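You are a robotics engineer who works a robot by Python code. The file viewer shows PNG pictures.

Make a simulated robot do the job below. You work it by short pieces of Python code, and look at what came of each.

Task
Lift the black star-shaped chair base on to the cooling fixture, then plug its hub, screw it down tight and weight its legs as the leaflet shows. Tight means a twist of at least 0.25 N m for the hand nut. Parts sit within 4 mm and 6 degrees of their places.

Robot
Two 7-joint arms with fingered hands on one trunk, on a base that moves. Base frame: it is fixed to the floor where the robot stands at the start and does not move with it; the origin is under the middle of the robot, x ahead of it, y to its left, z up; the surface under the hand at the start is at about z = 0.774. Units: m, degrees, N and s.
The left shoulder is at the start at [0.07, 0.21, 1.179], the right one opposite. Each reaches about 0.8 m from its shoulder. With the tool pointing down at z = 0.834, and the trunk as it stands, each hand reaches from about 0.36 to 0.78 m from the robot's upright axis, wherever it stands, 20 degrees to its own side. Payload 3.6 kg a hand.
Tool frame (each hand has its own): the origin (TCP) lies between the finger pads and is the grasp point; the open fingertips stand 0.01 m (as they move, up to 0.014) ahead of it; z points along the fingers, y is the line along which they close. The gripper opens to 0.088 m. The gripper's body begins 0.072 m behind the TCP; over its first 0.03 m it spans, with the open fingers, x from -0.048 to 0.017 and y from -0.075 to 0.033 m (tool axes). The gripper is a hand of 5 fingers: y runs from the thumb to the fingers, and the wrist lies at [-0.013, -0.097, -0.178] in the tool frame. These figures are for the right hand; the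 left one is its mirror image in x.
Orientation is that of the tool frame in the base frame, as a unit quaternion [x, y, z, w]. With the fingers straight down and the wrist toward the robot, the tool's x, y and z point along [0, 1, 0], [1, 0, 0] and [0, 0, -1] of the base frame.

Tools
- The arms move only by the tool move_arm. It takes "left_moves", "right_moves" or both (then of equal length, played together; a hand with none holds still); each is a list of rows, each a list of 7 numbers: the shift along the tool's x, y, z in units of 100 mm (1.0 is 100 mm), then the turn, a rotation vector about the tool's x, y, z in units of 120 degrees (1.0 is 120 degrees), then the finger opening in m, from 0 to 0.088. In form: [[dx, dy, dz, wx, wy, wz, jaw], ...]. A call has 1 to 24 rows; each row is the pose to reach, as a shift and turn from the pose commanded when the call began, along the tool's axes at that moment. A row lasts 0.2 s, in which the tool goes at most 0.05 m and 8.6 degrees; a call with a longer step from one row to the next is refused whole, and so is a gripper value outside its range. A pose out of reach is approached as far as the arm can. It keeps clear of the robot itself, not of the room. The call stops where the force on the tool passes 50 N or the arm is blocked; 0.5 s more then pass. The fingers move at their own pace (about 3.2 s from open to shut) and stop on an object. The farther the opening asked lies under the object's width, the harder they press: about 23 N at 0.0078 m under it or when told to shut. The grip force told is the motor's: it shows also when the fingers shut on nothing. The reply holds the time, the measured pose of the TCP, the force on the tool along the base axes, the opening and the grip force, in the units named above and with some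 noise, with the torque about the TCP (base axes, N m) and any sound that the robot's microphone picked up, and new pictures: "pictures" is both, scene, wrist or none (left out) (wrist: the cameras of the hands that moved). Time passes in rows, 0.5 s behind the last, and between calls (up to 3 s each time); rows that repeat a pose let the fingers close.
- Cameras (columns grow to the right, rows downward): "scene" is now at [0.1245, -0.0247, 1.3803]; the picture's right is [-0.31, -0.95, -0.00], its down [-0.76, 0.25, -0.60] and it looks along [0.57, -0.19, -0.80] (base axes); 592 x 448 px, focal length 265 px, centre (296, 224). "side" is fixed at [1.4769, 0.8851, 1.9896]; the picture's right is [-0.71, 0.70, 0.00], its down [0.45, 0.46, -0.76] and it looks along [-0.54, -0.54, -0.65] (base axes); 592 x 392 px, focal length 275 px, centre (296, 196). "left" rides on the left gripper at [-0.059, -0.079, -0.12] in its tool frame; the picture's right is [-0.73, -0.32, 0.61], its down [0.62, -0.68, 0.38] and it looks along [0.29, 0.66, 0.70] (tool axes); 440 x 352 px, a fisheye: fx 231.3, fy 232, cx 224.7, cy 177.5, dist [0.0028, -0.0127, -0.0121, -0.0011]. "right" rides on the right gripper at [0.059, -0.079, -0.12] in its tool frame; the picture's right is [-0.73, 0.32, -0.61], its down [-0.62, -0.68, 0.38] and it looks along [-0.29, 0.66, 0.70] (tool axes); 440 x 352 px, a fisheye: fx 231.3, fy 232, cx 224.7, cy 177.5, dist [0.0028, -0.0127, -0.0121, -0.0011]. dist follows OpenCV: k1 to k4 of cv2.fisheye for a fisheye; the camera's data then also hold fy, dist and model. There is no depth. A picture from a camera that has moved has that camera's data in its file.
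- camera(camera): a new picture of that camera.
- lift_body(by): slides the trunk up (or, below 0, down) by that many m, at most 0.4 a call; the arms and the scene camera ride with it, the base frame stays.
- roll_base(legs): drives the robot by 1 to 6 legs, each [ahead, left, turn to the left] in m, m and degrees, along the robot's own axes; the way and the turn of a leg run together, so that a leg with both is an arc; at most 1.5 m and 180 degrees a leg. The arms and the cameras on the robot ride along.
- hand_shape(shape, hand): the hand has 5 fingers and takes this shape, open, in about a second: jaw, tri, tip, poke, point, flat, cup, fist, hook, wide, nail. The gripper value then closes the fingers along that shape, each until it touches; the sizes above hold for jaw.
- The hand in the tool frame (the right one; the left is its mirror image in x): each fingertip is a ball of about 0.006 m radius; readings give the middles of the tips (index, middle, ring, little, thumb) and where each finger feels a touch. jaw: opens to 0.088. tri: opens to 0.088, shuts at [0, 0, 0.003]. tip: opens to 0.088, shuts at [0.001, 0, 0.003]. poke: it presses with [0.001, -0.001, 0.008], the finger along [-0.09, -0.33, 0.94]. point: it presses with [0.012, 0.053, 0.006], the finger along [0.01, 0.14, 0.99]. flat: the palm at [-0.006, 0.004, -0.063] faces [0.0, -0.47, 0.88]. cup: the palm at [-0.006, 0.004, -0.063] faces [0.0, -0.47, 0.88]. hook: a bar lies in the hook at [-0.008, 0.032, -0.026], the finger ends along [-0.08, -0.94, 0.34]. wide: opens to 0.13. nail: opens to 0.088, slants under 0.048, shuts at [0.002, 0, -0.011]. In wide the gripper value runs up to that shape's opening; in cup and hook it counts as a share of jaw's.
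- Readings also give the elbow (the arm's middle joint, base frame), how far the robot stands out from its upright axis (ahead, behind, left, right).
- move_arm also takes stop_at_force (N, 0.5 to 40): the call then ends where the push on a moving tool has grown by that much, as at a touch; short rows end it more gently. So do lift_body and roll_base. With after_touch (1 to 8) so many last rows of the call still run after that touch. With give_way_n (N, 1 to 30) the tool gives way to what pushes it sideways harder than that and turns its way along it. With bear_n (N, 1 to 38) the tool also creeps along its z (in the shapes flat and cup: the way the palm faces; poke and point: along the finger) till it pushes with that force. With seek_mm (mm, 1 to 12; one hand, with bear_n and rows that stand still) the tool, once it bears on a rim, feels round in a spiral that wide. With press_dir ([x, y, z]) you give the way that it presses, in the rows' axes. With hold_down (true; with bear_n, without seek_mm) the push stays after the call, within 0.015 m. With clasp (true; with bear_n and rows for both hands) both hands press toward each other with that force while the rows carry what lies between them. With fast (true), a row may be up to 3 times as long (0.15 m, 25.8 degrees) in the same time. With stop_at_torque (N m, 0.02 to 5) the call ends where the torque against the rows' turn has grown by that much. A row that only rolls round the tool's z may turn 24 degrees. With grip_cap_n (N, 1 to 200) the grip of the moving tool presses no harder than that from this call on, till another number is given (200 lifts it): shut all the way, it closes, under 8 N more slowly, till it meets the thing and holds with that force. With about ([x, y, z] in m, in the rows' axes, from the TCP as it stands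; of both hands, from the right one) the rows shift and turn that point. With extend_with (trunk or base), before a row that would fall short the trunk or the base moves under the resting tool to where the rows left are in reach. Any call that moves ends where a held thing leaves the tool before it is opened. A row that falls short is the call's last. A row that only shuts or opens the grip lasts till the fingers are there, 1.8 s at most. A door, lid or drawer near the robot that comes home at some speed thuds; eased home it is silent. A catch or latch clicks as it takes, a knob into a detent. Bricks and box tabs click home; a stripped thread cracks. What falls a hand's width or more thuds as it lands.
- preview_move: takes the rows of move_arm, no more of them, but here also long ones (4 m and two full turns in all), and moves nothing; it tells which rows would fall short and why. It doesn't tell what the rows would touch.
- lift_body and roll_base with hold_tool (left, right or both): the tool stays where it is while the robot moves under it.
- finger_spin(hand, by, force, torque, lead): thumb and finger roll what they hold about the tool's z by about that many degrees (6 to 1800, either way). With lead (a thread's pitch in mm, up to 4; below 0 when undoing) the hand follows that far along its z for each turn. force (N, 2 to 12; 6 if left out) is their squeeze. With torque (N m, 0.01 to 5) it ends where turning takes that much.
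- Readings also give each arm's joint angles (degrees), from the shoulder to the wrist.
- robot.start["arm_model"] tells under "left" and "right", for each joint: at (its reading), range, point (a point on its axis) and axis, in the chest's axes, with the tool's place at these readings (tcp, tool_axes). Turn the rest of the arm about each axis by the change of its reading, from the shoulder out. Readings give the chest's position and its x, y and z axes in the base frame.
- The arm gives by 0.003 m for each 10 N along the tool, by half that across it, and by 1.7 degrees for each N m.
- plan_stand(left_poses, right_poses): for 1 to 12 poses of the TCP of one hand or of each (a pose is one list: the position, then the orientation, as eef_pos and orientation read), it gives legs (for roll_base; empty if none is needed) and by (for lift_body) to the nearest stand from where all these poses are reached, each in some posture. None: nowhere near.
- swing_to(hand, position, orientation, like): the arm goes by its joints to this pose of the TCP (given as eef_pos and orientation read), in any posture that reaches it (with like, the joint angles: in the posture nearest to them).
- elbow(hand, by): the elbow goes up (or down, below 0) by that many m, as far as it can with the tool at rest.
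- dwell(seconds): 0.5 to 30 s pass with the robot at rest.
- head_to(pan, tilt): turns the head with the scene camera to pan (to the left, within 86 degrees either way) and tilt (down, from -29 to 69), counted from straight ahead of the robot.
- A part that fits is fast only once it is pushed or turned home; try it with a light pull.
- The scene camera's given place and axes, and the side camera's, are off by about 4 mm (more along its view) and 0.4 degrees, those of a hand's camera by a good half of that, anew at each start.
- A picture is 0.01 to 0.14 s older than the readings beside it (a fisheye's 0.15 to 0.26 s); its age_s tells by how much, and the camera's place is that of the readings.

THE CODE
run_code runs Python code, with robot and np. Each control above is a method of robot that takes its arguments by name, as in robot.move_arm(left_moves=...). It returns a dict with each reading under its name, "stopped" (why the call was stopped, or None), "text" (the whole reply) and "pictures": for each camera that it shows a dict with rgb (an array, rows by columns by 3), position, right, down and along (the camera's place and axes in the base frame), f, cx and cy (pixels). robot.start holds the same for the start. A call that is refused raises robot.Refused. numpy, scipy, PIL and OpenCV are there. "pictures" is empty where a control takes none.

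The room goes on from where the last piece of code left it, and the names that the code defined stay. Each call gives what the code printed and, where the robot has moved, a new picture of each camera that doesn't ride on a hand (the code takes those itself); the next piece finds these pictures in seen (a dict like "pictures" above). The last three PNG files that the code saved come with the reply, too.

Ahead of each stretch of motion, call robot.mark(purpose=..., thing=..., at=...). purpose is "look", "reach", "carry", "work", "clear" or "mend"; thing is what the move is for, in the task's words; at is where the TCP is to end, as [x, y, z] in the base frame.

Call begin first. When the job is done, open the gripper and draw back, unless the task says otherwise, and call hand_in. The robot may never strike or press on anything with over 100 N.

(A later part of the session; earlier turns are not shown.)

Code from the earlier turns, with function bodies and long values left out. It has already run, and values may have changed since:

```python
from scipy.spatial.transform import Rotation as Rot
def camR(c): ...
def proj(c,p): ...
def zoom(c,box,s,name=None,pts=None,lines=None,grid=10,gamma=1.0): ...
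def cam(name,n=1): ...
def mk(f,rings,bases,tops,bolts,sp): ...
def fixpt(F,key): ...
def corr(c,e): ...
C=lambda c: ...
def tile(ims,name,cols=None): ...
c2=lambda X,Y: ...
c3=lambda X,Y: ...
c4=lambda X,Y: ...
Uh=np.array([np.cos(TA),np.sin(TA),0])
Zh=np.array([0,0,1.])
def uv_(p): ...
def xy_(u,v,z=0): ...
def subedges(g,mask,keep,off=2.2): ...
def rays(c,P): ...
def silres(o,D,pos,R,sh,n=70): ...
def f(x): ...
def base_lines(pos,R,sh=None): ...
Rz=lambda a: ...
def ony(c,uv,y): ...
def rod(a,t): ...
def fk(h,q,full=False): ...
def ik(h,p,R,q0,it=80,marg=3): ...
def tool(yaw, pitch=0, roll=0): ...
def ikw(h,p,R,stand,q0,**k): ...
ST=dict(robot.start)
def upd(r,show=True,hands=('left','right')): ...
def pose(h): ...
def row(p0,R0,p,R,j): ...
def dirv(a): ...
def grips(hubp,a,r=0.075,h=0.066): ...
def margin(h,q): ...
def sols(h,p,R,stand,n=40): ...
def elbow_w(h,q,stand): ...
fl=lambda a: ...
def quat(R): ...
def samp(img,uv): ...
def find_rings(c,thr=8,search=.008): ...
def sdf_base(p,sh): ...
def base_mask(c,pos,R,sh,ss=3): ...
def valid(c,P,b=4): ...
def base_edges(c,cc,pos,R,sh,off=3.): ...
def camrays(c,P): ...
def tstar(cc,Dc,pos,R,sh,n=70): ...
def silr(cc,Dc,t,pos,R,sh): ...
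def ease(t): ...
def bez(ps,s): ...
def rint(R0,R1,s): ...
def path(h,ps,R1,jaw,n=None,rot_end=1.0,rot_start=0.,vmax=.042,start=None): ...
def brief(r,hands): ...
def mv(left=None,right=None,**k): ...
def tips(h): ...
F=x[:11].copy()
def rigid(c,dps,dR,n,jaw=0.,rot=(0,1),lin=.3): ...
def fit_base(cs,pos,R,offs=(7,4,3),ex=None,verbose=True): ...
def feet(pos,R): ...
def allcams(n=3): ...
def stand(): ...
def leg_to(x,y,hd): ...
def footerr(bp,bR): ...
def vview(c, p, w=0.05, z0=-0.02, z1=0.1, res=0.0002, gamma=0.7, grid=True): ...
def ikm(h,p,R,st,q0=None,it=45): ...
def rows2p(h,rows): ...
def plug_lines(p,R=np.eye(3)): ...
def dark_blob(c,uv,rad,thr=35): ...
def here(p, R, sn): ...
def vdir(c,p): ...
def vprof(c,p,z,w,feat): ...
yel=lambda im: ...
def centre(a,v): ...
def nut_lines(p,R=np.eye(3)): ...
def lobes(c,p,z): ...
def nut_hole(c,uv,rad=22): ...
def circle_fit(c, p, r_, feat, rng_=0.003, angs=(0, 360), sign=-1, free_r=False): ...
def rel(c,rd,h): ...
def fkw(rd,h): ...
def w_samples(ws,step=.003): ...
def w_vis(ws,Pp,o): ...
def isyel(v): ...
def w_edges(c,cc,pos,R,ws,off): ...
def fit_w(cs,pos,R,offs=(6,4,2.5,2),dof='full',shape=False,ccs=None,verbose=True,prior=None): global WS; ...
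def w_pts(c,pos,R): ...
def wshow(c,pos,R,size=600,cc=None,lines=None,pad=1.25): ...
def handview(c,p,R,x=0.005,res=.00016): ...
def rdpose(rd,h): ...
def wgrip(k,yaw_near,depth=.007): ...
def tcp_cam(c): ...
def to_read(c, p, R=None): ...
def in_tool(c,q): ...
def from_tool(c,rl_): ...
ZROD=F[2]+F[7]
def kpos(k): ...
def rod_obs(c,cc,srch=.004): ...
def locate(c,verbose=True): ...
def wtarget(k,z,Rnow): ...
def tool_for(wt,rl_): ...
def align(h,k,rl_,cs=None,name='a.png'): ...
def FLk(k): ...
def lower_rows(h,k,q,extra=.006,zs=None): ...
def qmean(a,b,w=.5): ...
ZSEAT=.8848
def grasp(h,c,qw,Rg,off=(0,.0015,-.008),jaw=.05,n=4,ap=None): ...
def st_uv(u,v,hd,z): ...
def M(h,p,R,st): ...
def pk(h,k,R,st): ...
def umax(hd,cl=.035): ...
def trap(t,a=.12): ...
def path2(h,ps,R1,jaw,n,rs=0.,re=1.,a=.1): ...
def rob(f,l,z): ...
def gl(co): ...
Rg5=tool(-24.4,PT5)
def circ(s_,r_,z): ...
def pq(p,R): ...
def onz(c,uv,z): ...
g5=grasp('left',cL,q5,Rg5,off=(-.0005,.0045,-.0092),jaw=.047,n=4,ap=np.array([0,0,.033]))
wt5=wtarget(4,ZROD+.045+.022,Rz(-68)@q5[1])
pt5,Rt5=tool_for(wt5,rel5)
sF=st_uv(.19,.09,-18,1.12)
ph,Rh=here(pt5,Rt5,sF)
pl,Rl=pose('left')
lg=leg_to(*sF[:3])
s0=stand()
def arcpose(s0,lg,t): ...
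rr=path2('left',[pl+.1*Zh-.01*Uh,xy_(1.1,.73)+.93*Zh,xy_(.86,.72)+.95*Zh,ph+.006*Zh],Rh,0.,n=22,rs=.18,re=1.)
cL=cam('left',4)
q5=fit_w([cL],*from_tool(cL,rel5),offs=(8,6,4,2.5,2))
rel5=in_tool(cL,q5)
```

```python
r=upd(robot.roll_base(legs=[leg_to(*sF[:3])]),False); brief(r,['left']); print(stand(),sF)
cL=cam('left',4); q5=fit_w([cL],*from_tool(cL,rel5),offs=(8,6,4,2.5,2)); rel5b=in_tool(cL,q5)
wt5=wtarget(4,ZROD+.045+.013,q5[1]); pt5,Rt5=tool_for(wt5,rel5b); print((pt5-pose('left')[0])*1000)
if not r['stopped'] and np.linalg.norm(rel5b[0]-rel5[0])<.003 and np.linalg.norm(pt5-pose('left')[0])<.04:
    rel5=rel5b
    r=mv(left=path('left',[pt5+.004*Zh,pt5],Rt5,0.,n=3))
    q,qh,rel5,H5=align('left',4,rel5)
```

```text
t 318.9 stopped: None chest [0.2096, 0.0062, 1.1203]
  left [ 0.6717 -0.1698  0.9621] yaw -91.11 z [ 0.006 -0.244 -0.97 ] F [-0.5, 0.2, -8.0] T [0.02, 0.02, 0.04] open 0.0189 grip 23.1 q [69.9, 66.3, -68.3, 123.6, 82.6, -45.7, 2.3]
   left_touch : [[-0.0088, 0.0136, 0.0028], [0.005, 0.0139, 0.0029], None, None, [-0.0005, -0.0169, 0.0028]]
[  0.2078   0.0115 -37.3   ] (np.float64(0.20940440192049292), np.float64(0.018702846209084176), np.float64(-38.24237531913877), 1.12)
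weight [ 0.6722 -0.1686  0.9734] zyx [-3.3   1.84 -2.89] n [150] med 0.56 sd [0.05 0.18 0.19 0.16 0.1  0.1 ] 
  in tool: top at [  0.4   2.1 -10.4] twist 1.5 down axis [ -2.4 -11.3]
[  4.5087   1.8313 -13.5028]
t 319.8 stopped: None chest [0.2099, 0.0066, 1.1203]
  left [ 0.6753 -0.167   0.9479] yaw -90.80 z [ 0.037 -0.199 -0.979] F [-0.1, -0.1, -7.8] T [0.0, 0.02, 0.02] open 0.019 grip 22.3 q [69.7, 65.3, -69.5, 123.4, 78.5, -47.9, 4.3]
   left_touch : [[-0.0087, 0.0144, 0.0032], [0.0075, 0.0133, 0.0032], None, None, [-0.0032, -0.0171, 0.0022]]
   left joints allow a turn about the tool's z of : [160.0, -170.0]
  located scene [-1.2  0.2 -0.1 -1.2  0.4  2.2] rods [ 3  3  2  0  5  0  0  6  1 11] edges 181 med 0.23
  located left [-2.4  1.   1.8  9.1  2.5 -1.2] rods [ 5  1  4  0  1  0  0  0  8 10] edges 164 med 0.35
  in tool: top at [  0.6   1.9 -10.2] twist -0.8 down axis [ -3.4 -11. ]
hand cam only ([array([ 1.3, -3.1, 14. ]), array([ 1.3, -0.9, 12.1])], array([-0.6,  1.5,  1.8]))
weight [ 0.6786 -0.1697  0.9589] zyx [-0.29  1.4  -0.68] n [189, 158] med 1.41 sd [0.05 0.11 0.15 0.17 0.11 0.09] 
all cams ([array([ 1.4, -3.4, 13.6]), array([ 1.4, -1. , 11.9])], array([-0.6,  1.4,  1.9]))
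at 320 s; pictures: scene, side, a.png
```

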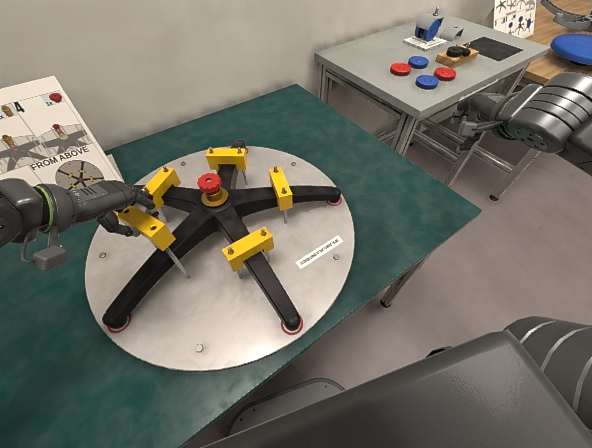

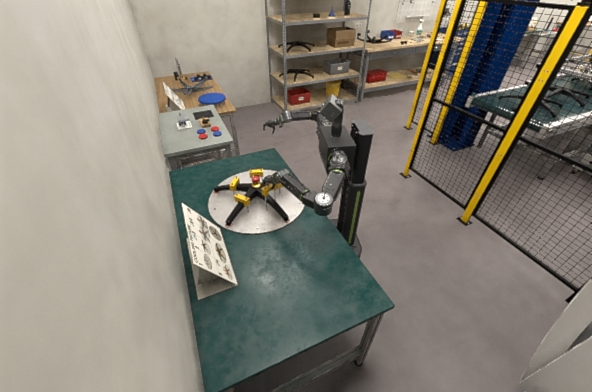

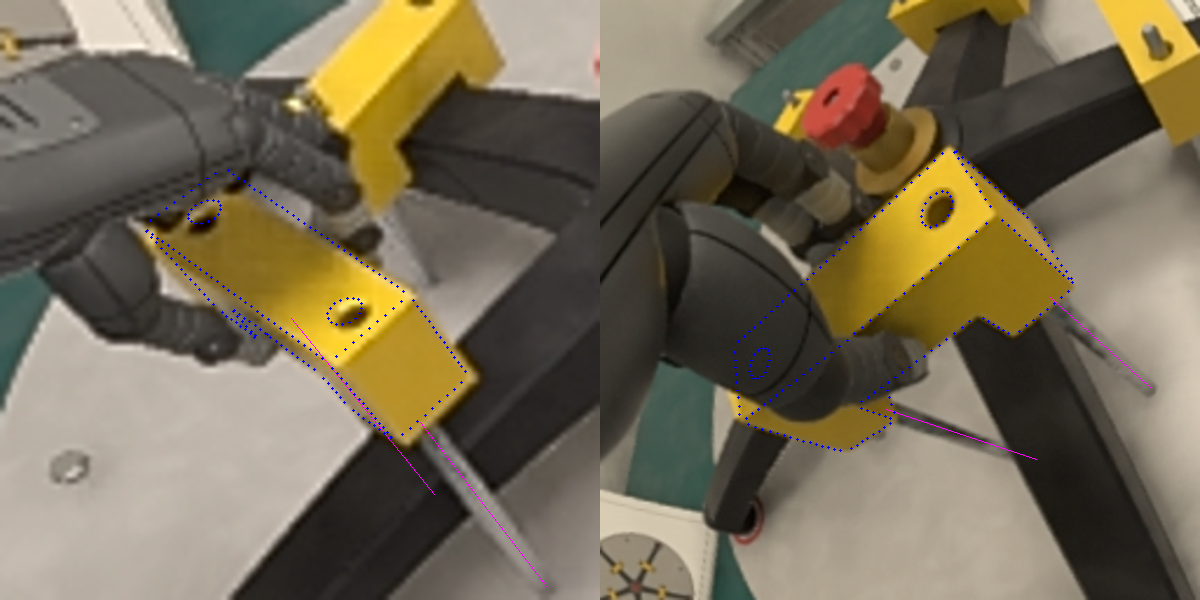

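```python
cS=cam('scene',8); cL=cam('left',8); cD=cam('side',8)
ccS=locate(cS); ccL=locate(cL)
def herr4(q,k=4):
    wt=wtarget(k,ZROD,q[1]); return [((q[0]+q[1]@[x_,0,-.045]-(wt[0]+wt[1]@[x_,0,0]))*1000).round(1) for x_ in(-.036,.036)],Rot.from_matrix(q[1]@wt[1].T).as_rotvec(degrees=True).round(1)
qs=fit_w([cS],*q,ccs=[ccS],offs=(4,3,2.5,2)); print('scene',herr4(qs))
qs2=fit_w([cS],*q,ccs=[ccS],offs=(4,3,2.5,2),dof='flat'); print('scene flat',herr4(qs2))
ql=fit_w([cL],*q,ccs=[ccL],offs=(4,3,2.5,2)); print('left',herr4(ql))
ql0=fit_w([cL],*q,offs=(8,6,4,3,2.5,2)); print('left unlocated',herr4(ql0))
pl,Rl=pose('left'); qr=(pl+Rl@rel5[0],Rl@rel5[1]); print('readings',herr4(qr))
tile([wshow(cS,*qs,size=700,cc=ccS,lines=FLk(4),pad=1.7),wshow(cL,*ql,size=700,cc=ccL,lines=FLk(4)+FLk(0),pad=2)],'a.png')
```

```text
located scene [-1.1  0.1 -0.1 -1.3  0.2  2.2] rods [ 3  2  2  0  5  0  0  6  1 11] edges 182 med 0.23
  located left [-2.3  1.3  1.6 10.2  2.2 -1.1] rods [ 5  1  4  0  0  0  0  0  8 10] edges 166 med 0.33
weight [ 0.6745 -0.1682  0.9589] zyx [ 2.12  2.82 -0.75] n [191] med 0.61 sd [1.18 0.26 1.27 0.31 0.32 0.15] 
scene ([array([-3.8, -3.6, 14.5]), array([-3.9,  1.9, 11. ])], array([-0.7,  2.8,  4.4]))
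weight [ 0.6751 -0.1681  0.9589] zyx [ 2.42  1.4  -0.68] n [187] med 0.58 sd [0.21 0.07 0.13] 
scene flat ([array([-2.1, -3.6, 13.6]), array([-2.1,  2.2, 11.9])], array([-0.7,  1.4,  4.7]))
weight [ 0.6786 -0.1693  0.9593] zyx [-0.48  1.46 -0.67] n [159] med 0.67 sd [0.06 0.17 0.21 0.18 0.12 0.11] 
left ([array([ 1.3, -2.9, 14. ]), array([ 1.3, -0.7, 12.2])], array([-0.6,  1.5,  1.8]))
weight [ 0.6768 -0.1674  0.9588] zyx [-0.06  1.29 -0.29] n [160] med 0.68 sd [0.06 0.16 0.21 0.17 0.13 0.11] 
left unlocated ([array([-0.3, -1. , 13.4]), array([-0.3,  1.8, 11.8])], array([-0.3,  1.3,  2.2]))
readings ([array([-1.5, -0.4, 12.9]), array([-1.5,  2.1, 11.4])], array([-0.3,  1.2,  2. ]))
at 320 s; pictures: a.png
```

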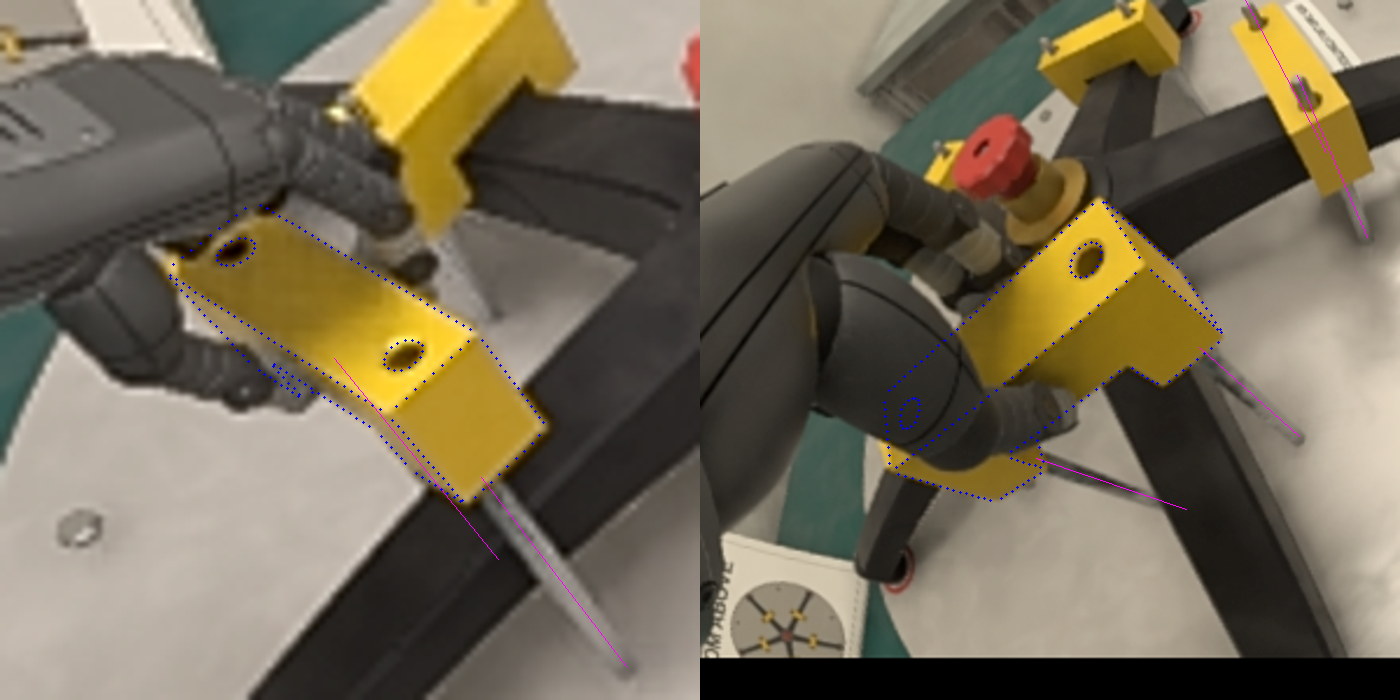

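```python
qm=qmean(qmean(qs2,ql,.55),qr,.15); print(herr4(qm))
wt=wtarget(4,qm[0][2]-.006,qm[1]); Q=wt[1]@qm[1].T
r=mv(left=path('left',[wt[0]+Q@(pl-qm[0])],Q@Rl,0.,n=2))
def both4():
    global cS,cL,qs2,ql,qr,pl,Rl
    cS=cam('scene',6); cL=cam('left',6); ccS=locate(cS); ccL=locate(cL); print('ages',cS.get('age_s'),cL.get('age_s'))
    pl,Rl=pose('left'); qr=(pl+Rl@rel5[0],Rl@rel5[1]); print('readings',herr4(qr))
    ql0=fit_w([cL],*from_tool(cL,rel5),offs=(8,6,4,3,2.5,2),verbose=False); in_tool(cL,ql0)
    Q=camR(ccL)@camR(C(cL)).T; ql=(ccL['position']+Q@(ql0[0]-C(cL)['position']),Q@ql0[1]); print('left',herr4(ql))
    qs2=fit_w([cS],*ql,ccs=[ccS],offs=(4,3,2.5,2),dof='flat'); print('scene flat',herr4(qs2))
    tile([wshow(cS,*qs2,size=700,cc=ccS,lines=FLk(4),pad=1.7),wshow(cL,*ql,size=700,cc=ccL,lines=FLk(4)+FLk(0),pad=2)],'a.png')
both4()
```

```text
([array([-0.4, -2.8, 13.7]), array([-0.4,  0.8, 12. ])], array([-0.6,  1.4,  2.9]))
t 320.5 stopped: None chest [0.2098, 0.0066, 1.1203]
  left [ 0.676  -0.1669  0.9436] yaw -94.01 z [ 0.048 -0.189 -0.981] F [0.4, -0.3, -6.7] T [0.01, 0.02, -0.02] open 0.019 grip 23.1 q [69.6, 64.8, -69.8, 122.3, 80.6, -48.1, -0.9]
   left_touch : [[-0.008, 0.0139, 0.0029], [0.0078, 0.0135, 0.0033], None, None, [-0.0031, -0.0167, 0.0021]]
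   left joints allow a turn about the tool's z of : [160.0, -60.0]
  located scene [-0.8  0.3 -0.6 -1.2  0.3  2.1] rods [ 3  1  3  0  5  0  0  6  0 11] edges 179 med 0.23
  located left [-0.2  0.4  2.   0.4  0.7 -1.5] rods [ 5  0  4  0  0  0  0  0  6 10] edges 166 med 0.31
ages 0.047 0.182
readings ([array([-0.1,  2. ,  7.9]), array([-0.1,  0.8,  7.9])], array([ 0.4, -0. , -0.9]))
  in tool: top at [  0.3   1.6 -10.1] twist -4.1 down axis [ -3.4 -10.7]
left ([array([ 2.2, -1.8,  6.3]), array([2.3, 1.3, 6.4])], array([-0. , -0. ,  2.5]))
weight [ 0.6758 -0.168   0.9526] zyx [ 0.18 -0.04 -0.01] n [188] med 0.6 sd [0.2  0.08 0.14] 
scene flat ([array([-0.3, -1.5,  6.3]), array([-0.2,  1.5,  6.4])], array([-0. , -0. ,  2.4]))
at 321 s; pictures: scene, side, a.png
```

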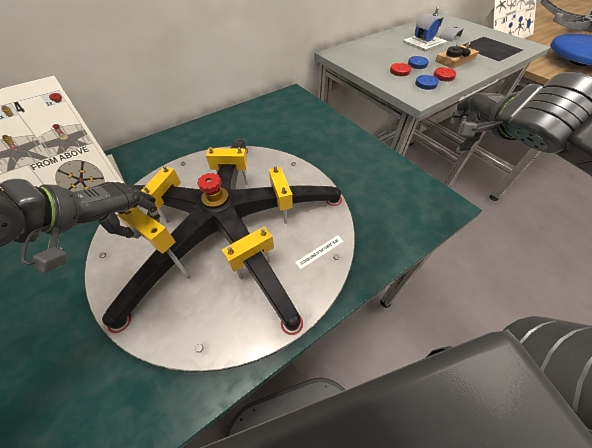

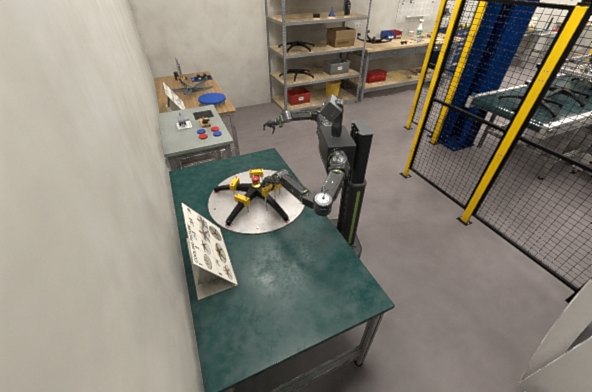

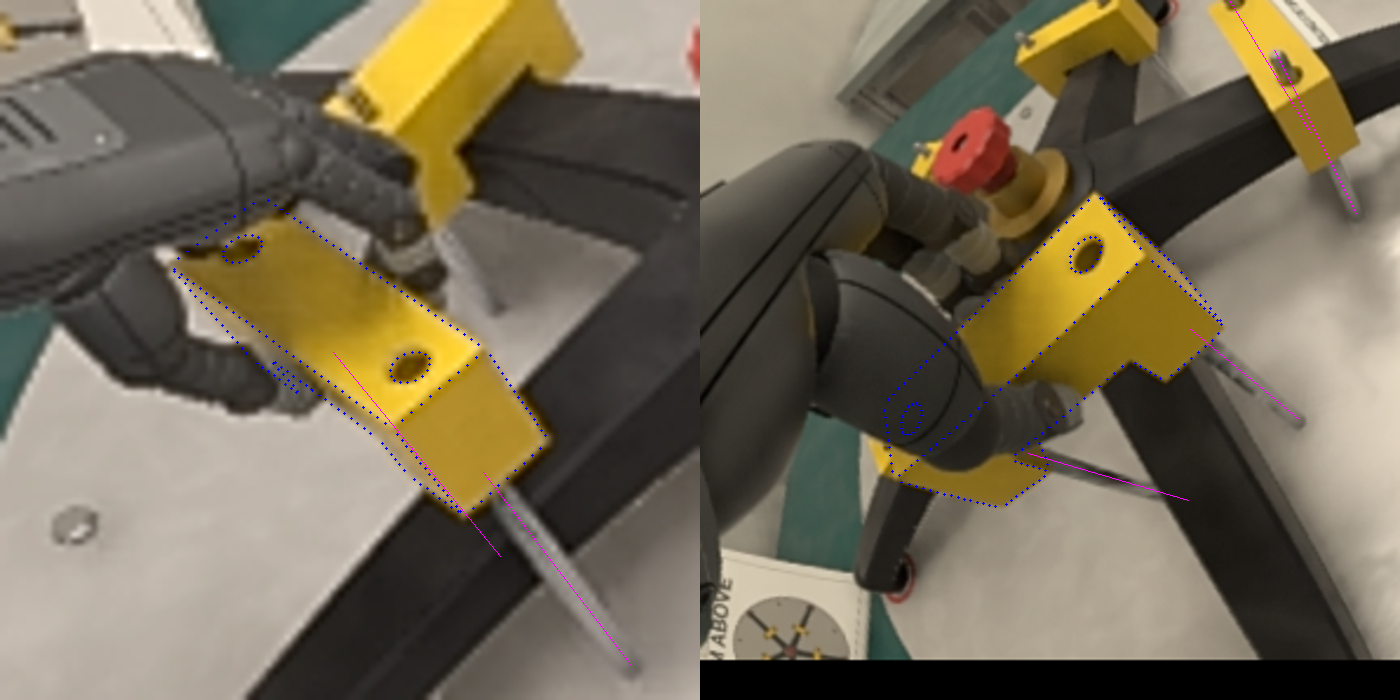

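```python
rel5=in_tool(cL,fit_w([cL],*from_tool(cL,rel5),offs=(8,6,4,3,2.5,2),verbose=False))
r=mv(left=lower_rows('left',4,qmean(qs2,ql,.5)),stop_at_force=6)
both4()
```

```text
in tool: top at [  0.3   1.6 -10.1] twist -4.1 down axis [ -3.4 -10.7]
t 324.4 stopped: stopped in row 11 (left hand): the force on the tool changed by as much as was asked; the commanded pose now lies on the row's line, as far along as the tool got chest [0.2084, 0.0068, 1.119]
  left [ 0.6738 -0.1661  0.8763] yaw -96.10 z [ 0.042 -0.193 -0.98 ] F [-2.4, 0.5, -4.4] T [0.03, 0.07, 0.11] open 0.0191 grip 22.6 q [61.4, 64.0, -72.9, 119.2, 76.3, -40.2, -6.7]
   left_touch : [[-0.0082, 0.0138, 0.0039], [0.0067, 0.0139, 0.0026], None, None, [-0.0016, -0.016, 0.0025]]
   left joints allow a turn about the tool's z of : [170.0, -60.0]
   stopped in row 11 (left hand) : the force on the tool changed by as much as was asked; the commanded pose now lies on the row's line, as far along as the tool got
  located scene [-0.8  0.1  0.7 -0.9 -1.3  1.6] rods [3 2 3 0 5 0 0 4 0 4] edges 166 med 0.2
  located left [-0.8  2.1  3.   4.   3.5  1.2] rods [5 0 2 0 0 0 0 2 0 1] edges 157 med 0.45
ages 0.044 0.211
readings ([array([ -2.5,   2. , -59.8]), array([ -2.5,   2.4, -59.6])], array([-0.1, -0.1,  0.4]))
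  in tool: top at [ 1.   2.5 -9.9] twist -2.8 down axis [ -3.6 -11.3]
left ([array([  1.6,   1.3, -61.1]), array([  1.5,  -0.4, -61.2])], array([ 0.6,  0. , -1.4]))
weight [ 0.6768 -0.169   0.885 ] zyx [-4.66  0.07  0.57] n [177] med 1.11 sd [0.2  0.14 0.22] 
scene flat ([array([  0.8,   1. , -61.1]), array([  0.6,  -2.1, -61.2])], array([ 0.6,  0. , -2.4]))
at 324 s; pictures: scene, side, a.png
```

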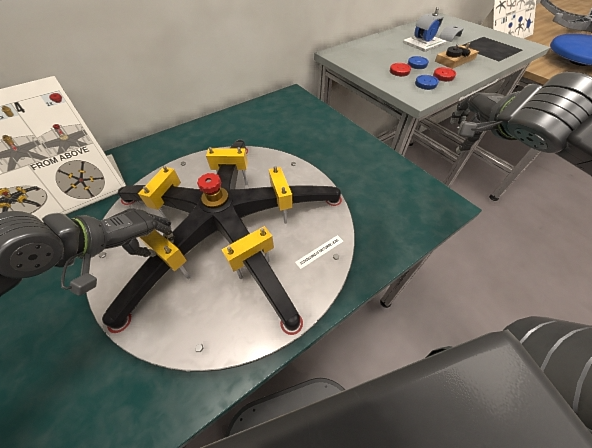

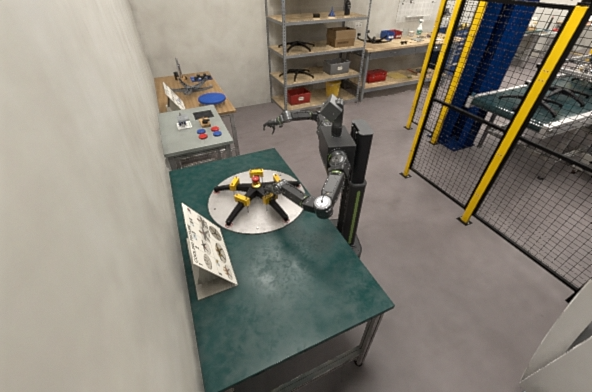

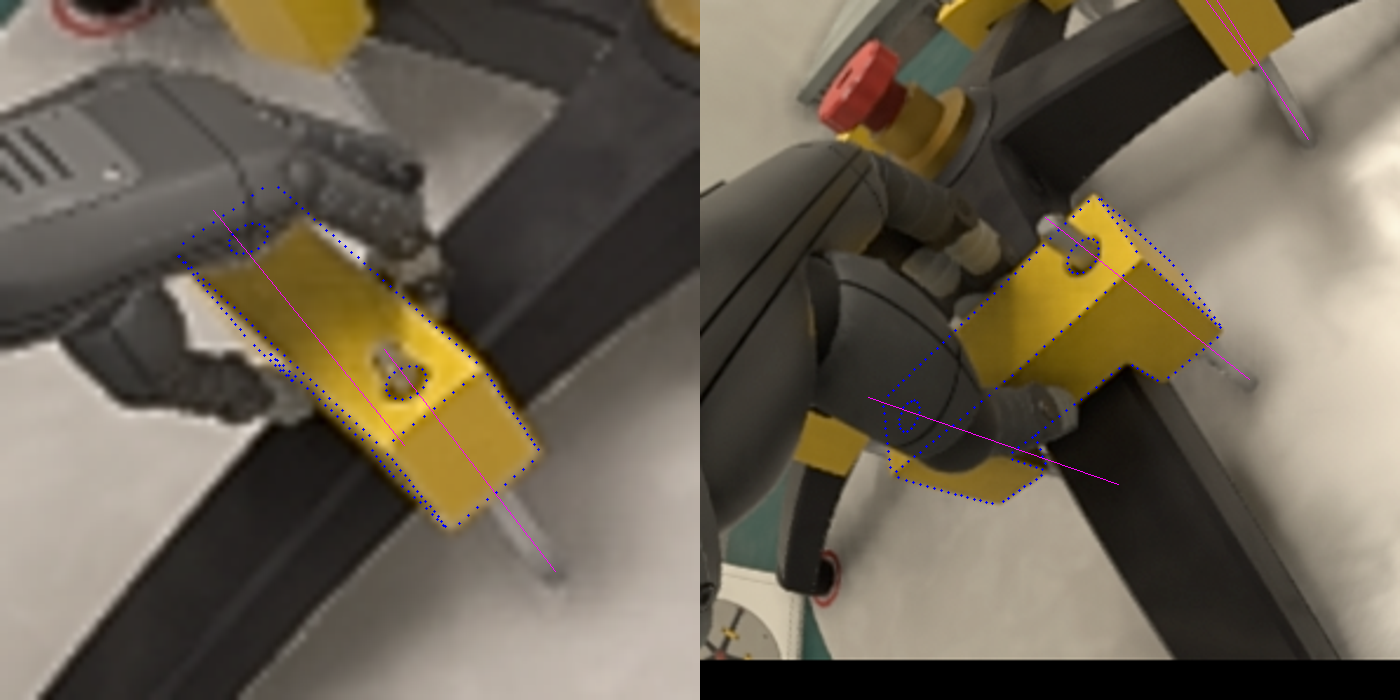

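```python
pl,Rl=pose('left'); PL_=xy_(.62,.33)+.98*Zh; RL_=tool(-70,14)
rows=[row(pl,Rl,pl-.001*Zh,Rl,.052)]*4
rr=path('left',[pl+[0,0,.08],pl+[0,0,.11],PL_],RL_,.065,n=12,rot_start=.3)
for r_ in rr[:3]: r_[6]=.052
tx=robot.preview_move(left_moves=rows+rr)['text']; print(tx)
if 'fall short' not in tx:
    robot.mark(purpose='clear',thing='leg weight',at=fl(PL_))
    r=mv(left=rows+rr)
    cS=cam('scene',8); cL=cam('left',8); cR=cam('right',8); cD=cam('side',8); ccS=locate(cS); ccL=locate(cL)
    for k in range(5):
        qk=fit_w([cS,cL],*wtarget(k,ZSEAT,np.eye(3)),offs=(3,2),ccs=[ccS,ccL],verbose=False); print(k,((qk[0]-kpos(k))*1000).round(1),herr4(qk,k)[1])
    zoom(ccS,(70,125,370,385),4,'a.png',gamma=.75,grid=0)
    zoom(ccL,(0,0,440,352),2.7,'b.png',gamma=.75,grid=0)
```

```text
every row is in reach
left fingertips at the last pose, as now bent (base frame): [[0.696, 0.076, 0.981], [0.711, 0.081, 0.981], [0.711, 0.118, 1.033], [0.72, 0.123, 1.037], [0.69, 0.112, 0.973]]
t 328.2 stopped: None chest [0.2093, 0.009, 1.1202]
  left [0.696  0.0974 0.9811] yaw -70.32 z [ 0.088 -0.228 -0.97 ] F [-0.7, -0.2, -0.2] T [-0.01, -0.01, 0.03] open 0.0647 grip 0.0 q [73.2, 122.8, -77.9, 134.3, 122.6, -36.0, -36.5]
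   left joints allow a turn about the tool's z of : [70.0, -20.0]
  located scene [-0.7  0.3 -0.2 -1.2 -0.1  3.3] rods [3 3 2 0 5 0 0 5 0 4] edges 180 med 0.21
  located left [ 0.1 -0.1  1.2  2.2  3.5  4.8] rods [2 0 2 0 0 1 1 2 3 4] edges 144 med 0.39
0 [ -0.6  -0.1 884.1] [-0.1  0.3 -0.1]
1 [ -0.3  -2.3 883. ] [-0.5 -0.1 -0.1]
2 [  2.4  -3.8 882.6] [ 0.2  0.  -0. ]
3 [  0.9  -0.5 885.2] [ 0.4 -0.   0.2]
4 [  0.4   0.6 885.1] [-0.9 -0.5 -0.5]
at 328 s; pictures: scene, side, a.png, b.png
```

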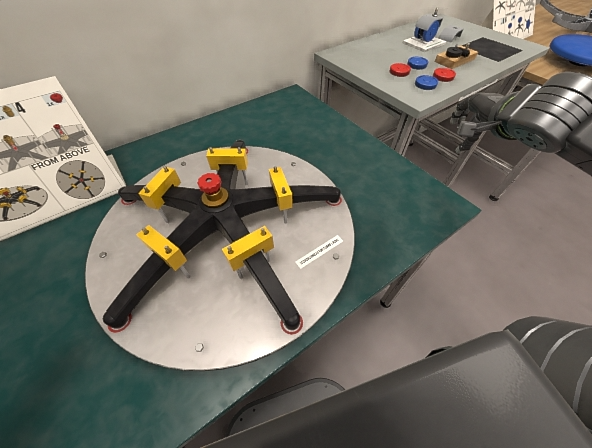

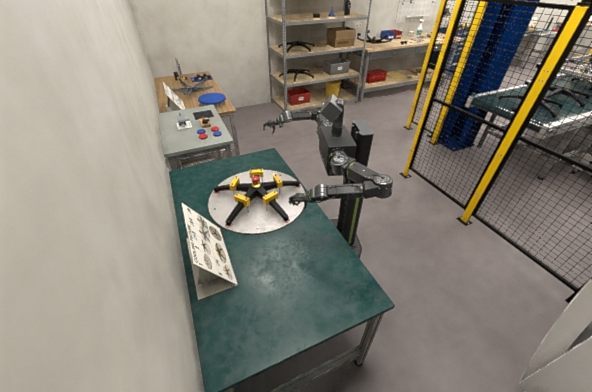

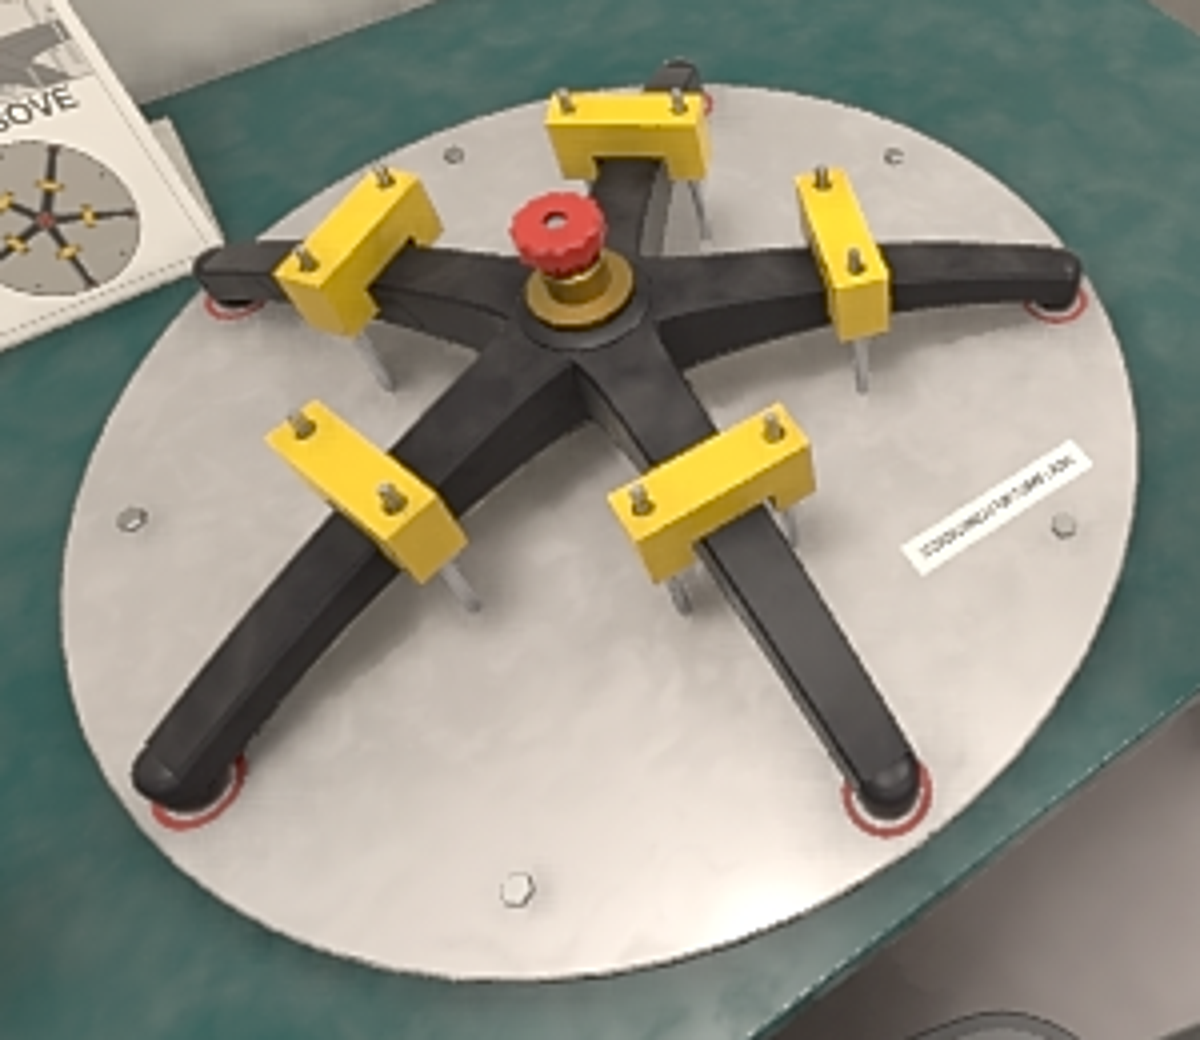

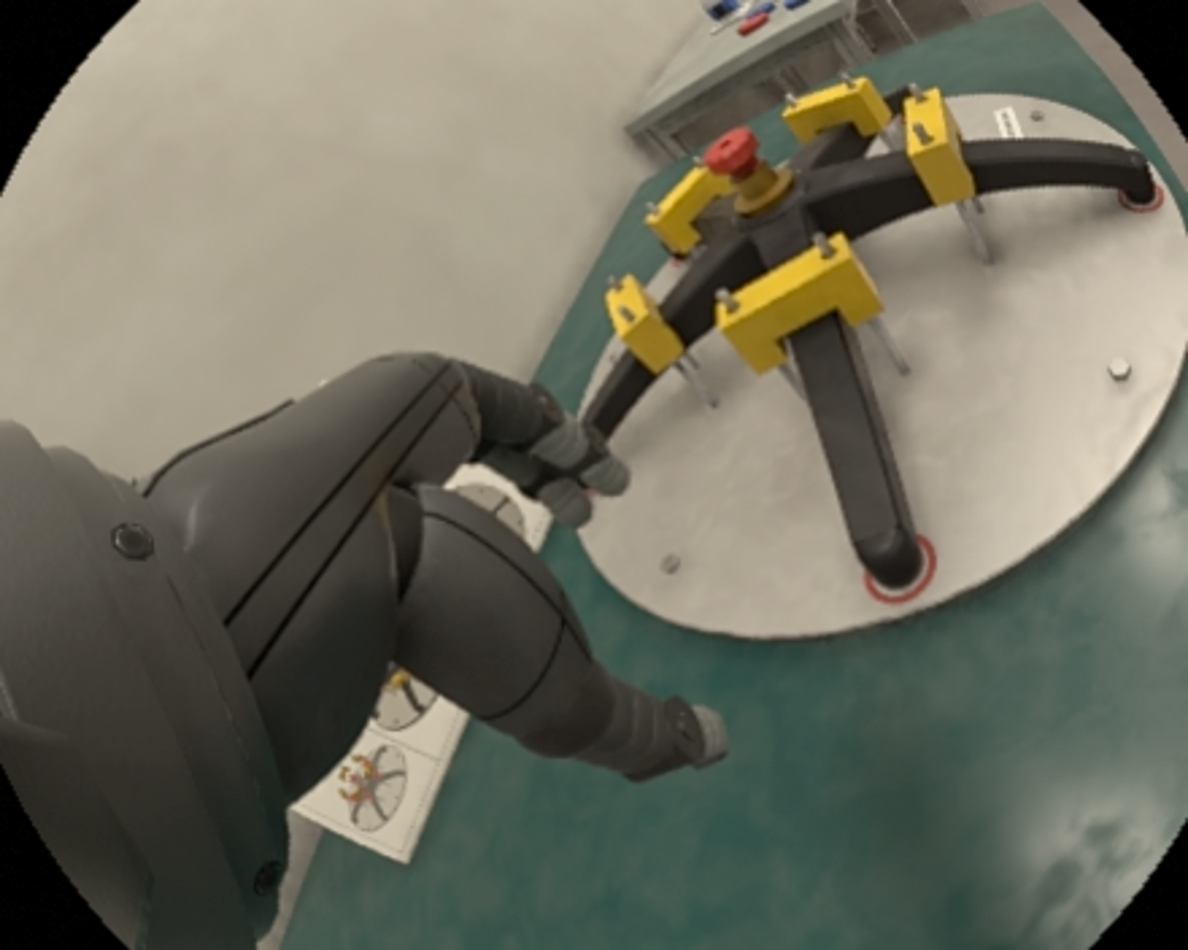

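```python
ccR=locate(cR)
for k in range(5):
    use=[(cS,ccS)]+([(cR,ccR)] if k in(1,2) and valid(cR,proj(ccR,kpos(k)+.88*Zh)[None],10)[0] else [])+([(cL,ccL)] if k!=2 else [])
    qk=fit_w([u[0] for u in use],*wtarget(k,ZSEAT,np.eye(3)),offs=(3,2),ccs=[u[1] for u in use],verbose=False); 
    qf=fit_w([cS],*wtarget(k,ZSEAT,np.eye(3)),offs=(3,2),ccs=[ccS],verbose=False,dof='flat')
    print(k,[u[0]['name'] for u in use],((qk[0]-kpos(k))*1000).round(1),herr4(qk,k)[1],'flat',((qf[0]-kpos(k))*1000).round(1))
tile([vview(cS,np.r_[F[:2],.86],w=.05,z0=-.01,z1=.1),vview(cL,np.r_[F[:2],.86],w=.05,z0=-.01,z1=.1)],'a.png')
zoom(ccR,(0,0,440,352),2.7,'b.png',gamma=.75,grid=0)
```

```text
located right [0. 0. 0. 0. 0. 0.] rods [0 0 0 0 0 0 0 0 0 0] edges 0 med 0.0
0 ['scene', 'left'] [ -0.6  -0.1 884.1] [-0.1  0.3 -0.1] flat [ -1.2   0.1 884.8]
1 ['scene', 'left'] [ -0.3  -2.3 883. ] [-0.5 -0.1 -0.1] flat [ -1.4  -1.  884.8]
2 ['scene'] [ -1.8  -0.5 887. ] [ 0.1 -0.7  0.1] flat [  0.5  -2.1 884.8]
3 ['scene', 'left'] [  0.9  -0.5 885.2] [ 0.4 -0.   0.2] flat [  1.6  -0.7 884.8]
4 ['scene', 'left'] [  0.4   0.6 885.1] [-0.9 -0.5 -0.5] flat [  0.4   0.3 884.8]
at 328 s; pictures: a.png, b.png
```

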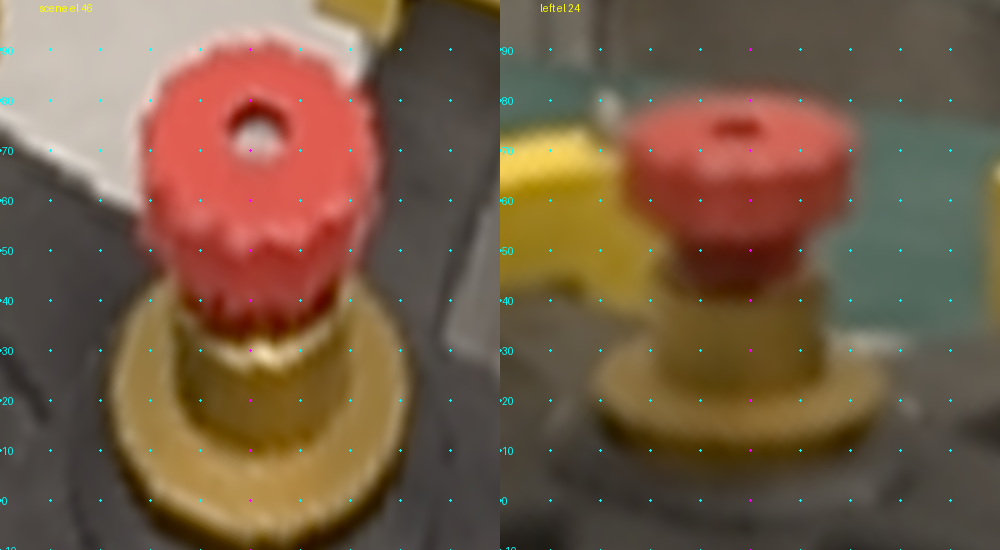

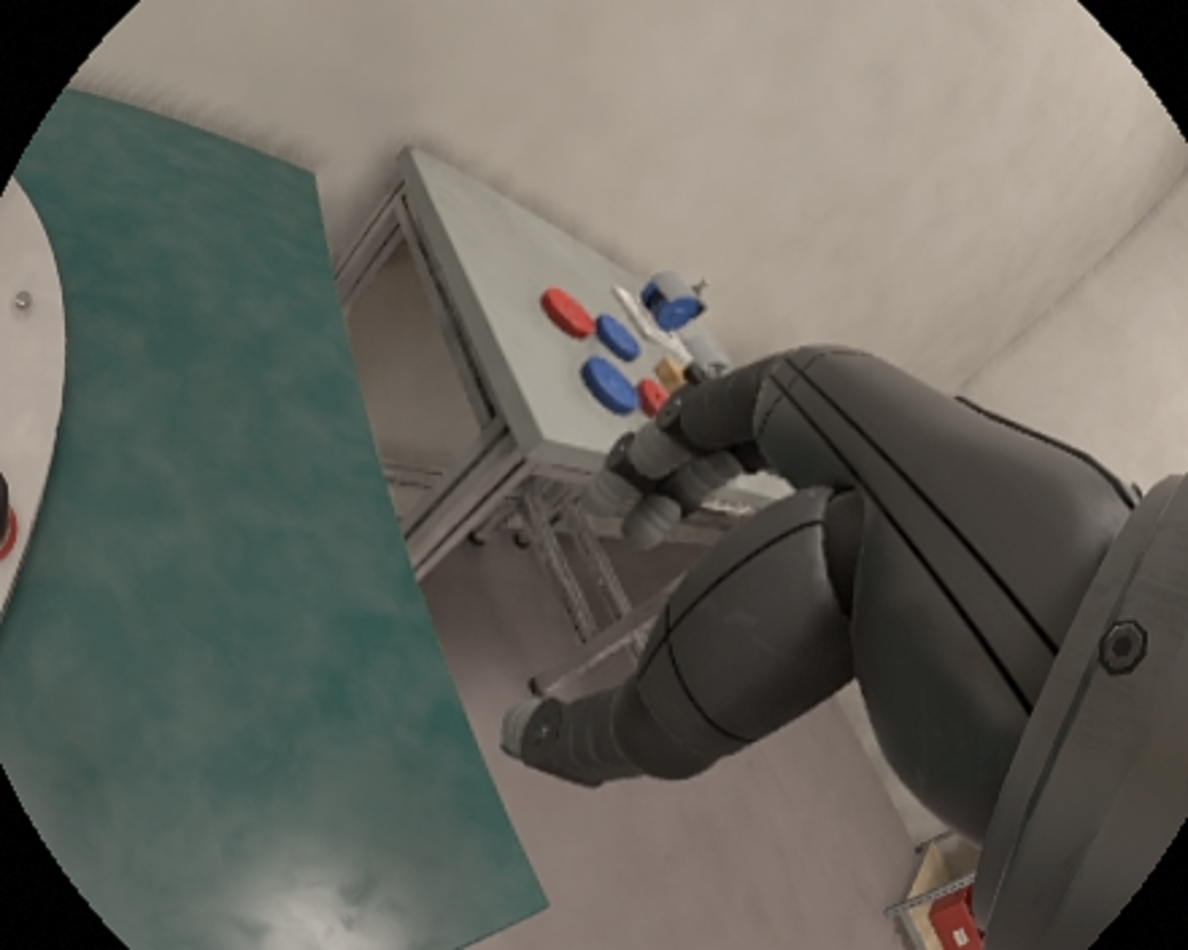

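Request:
hand_in()

```text
Handed in.
```

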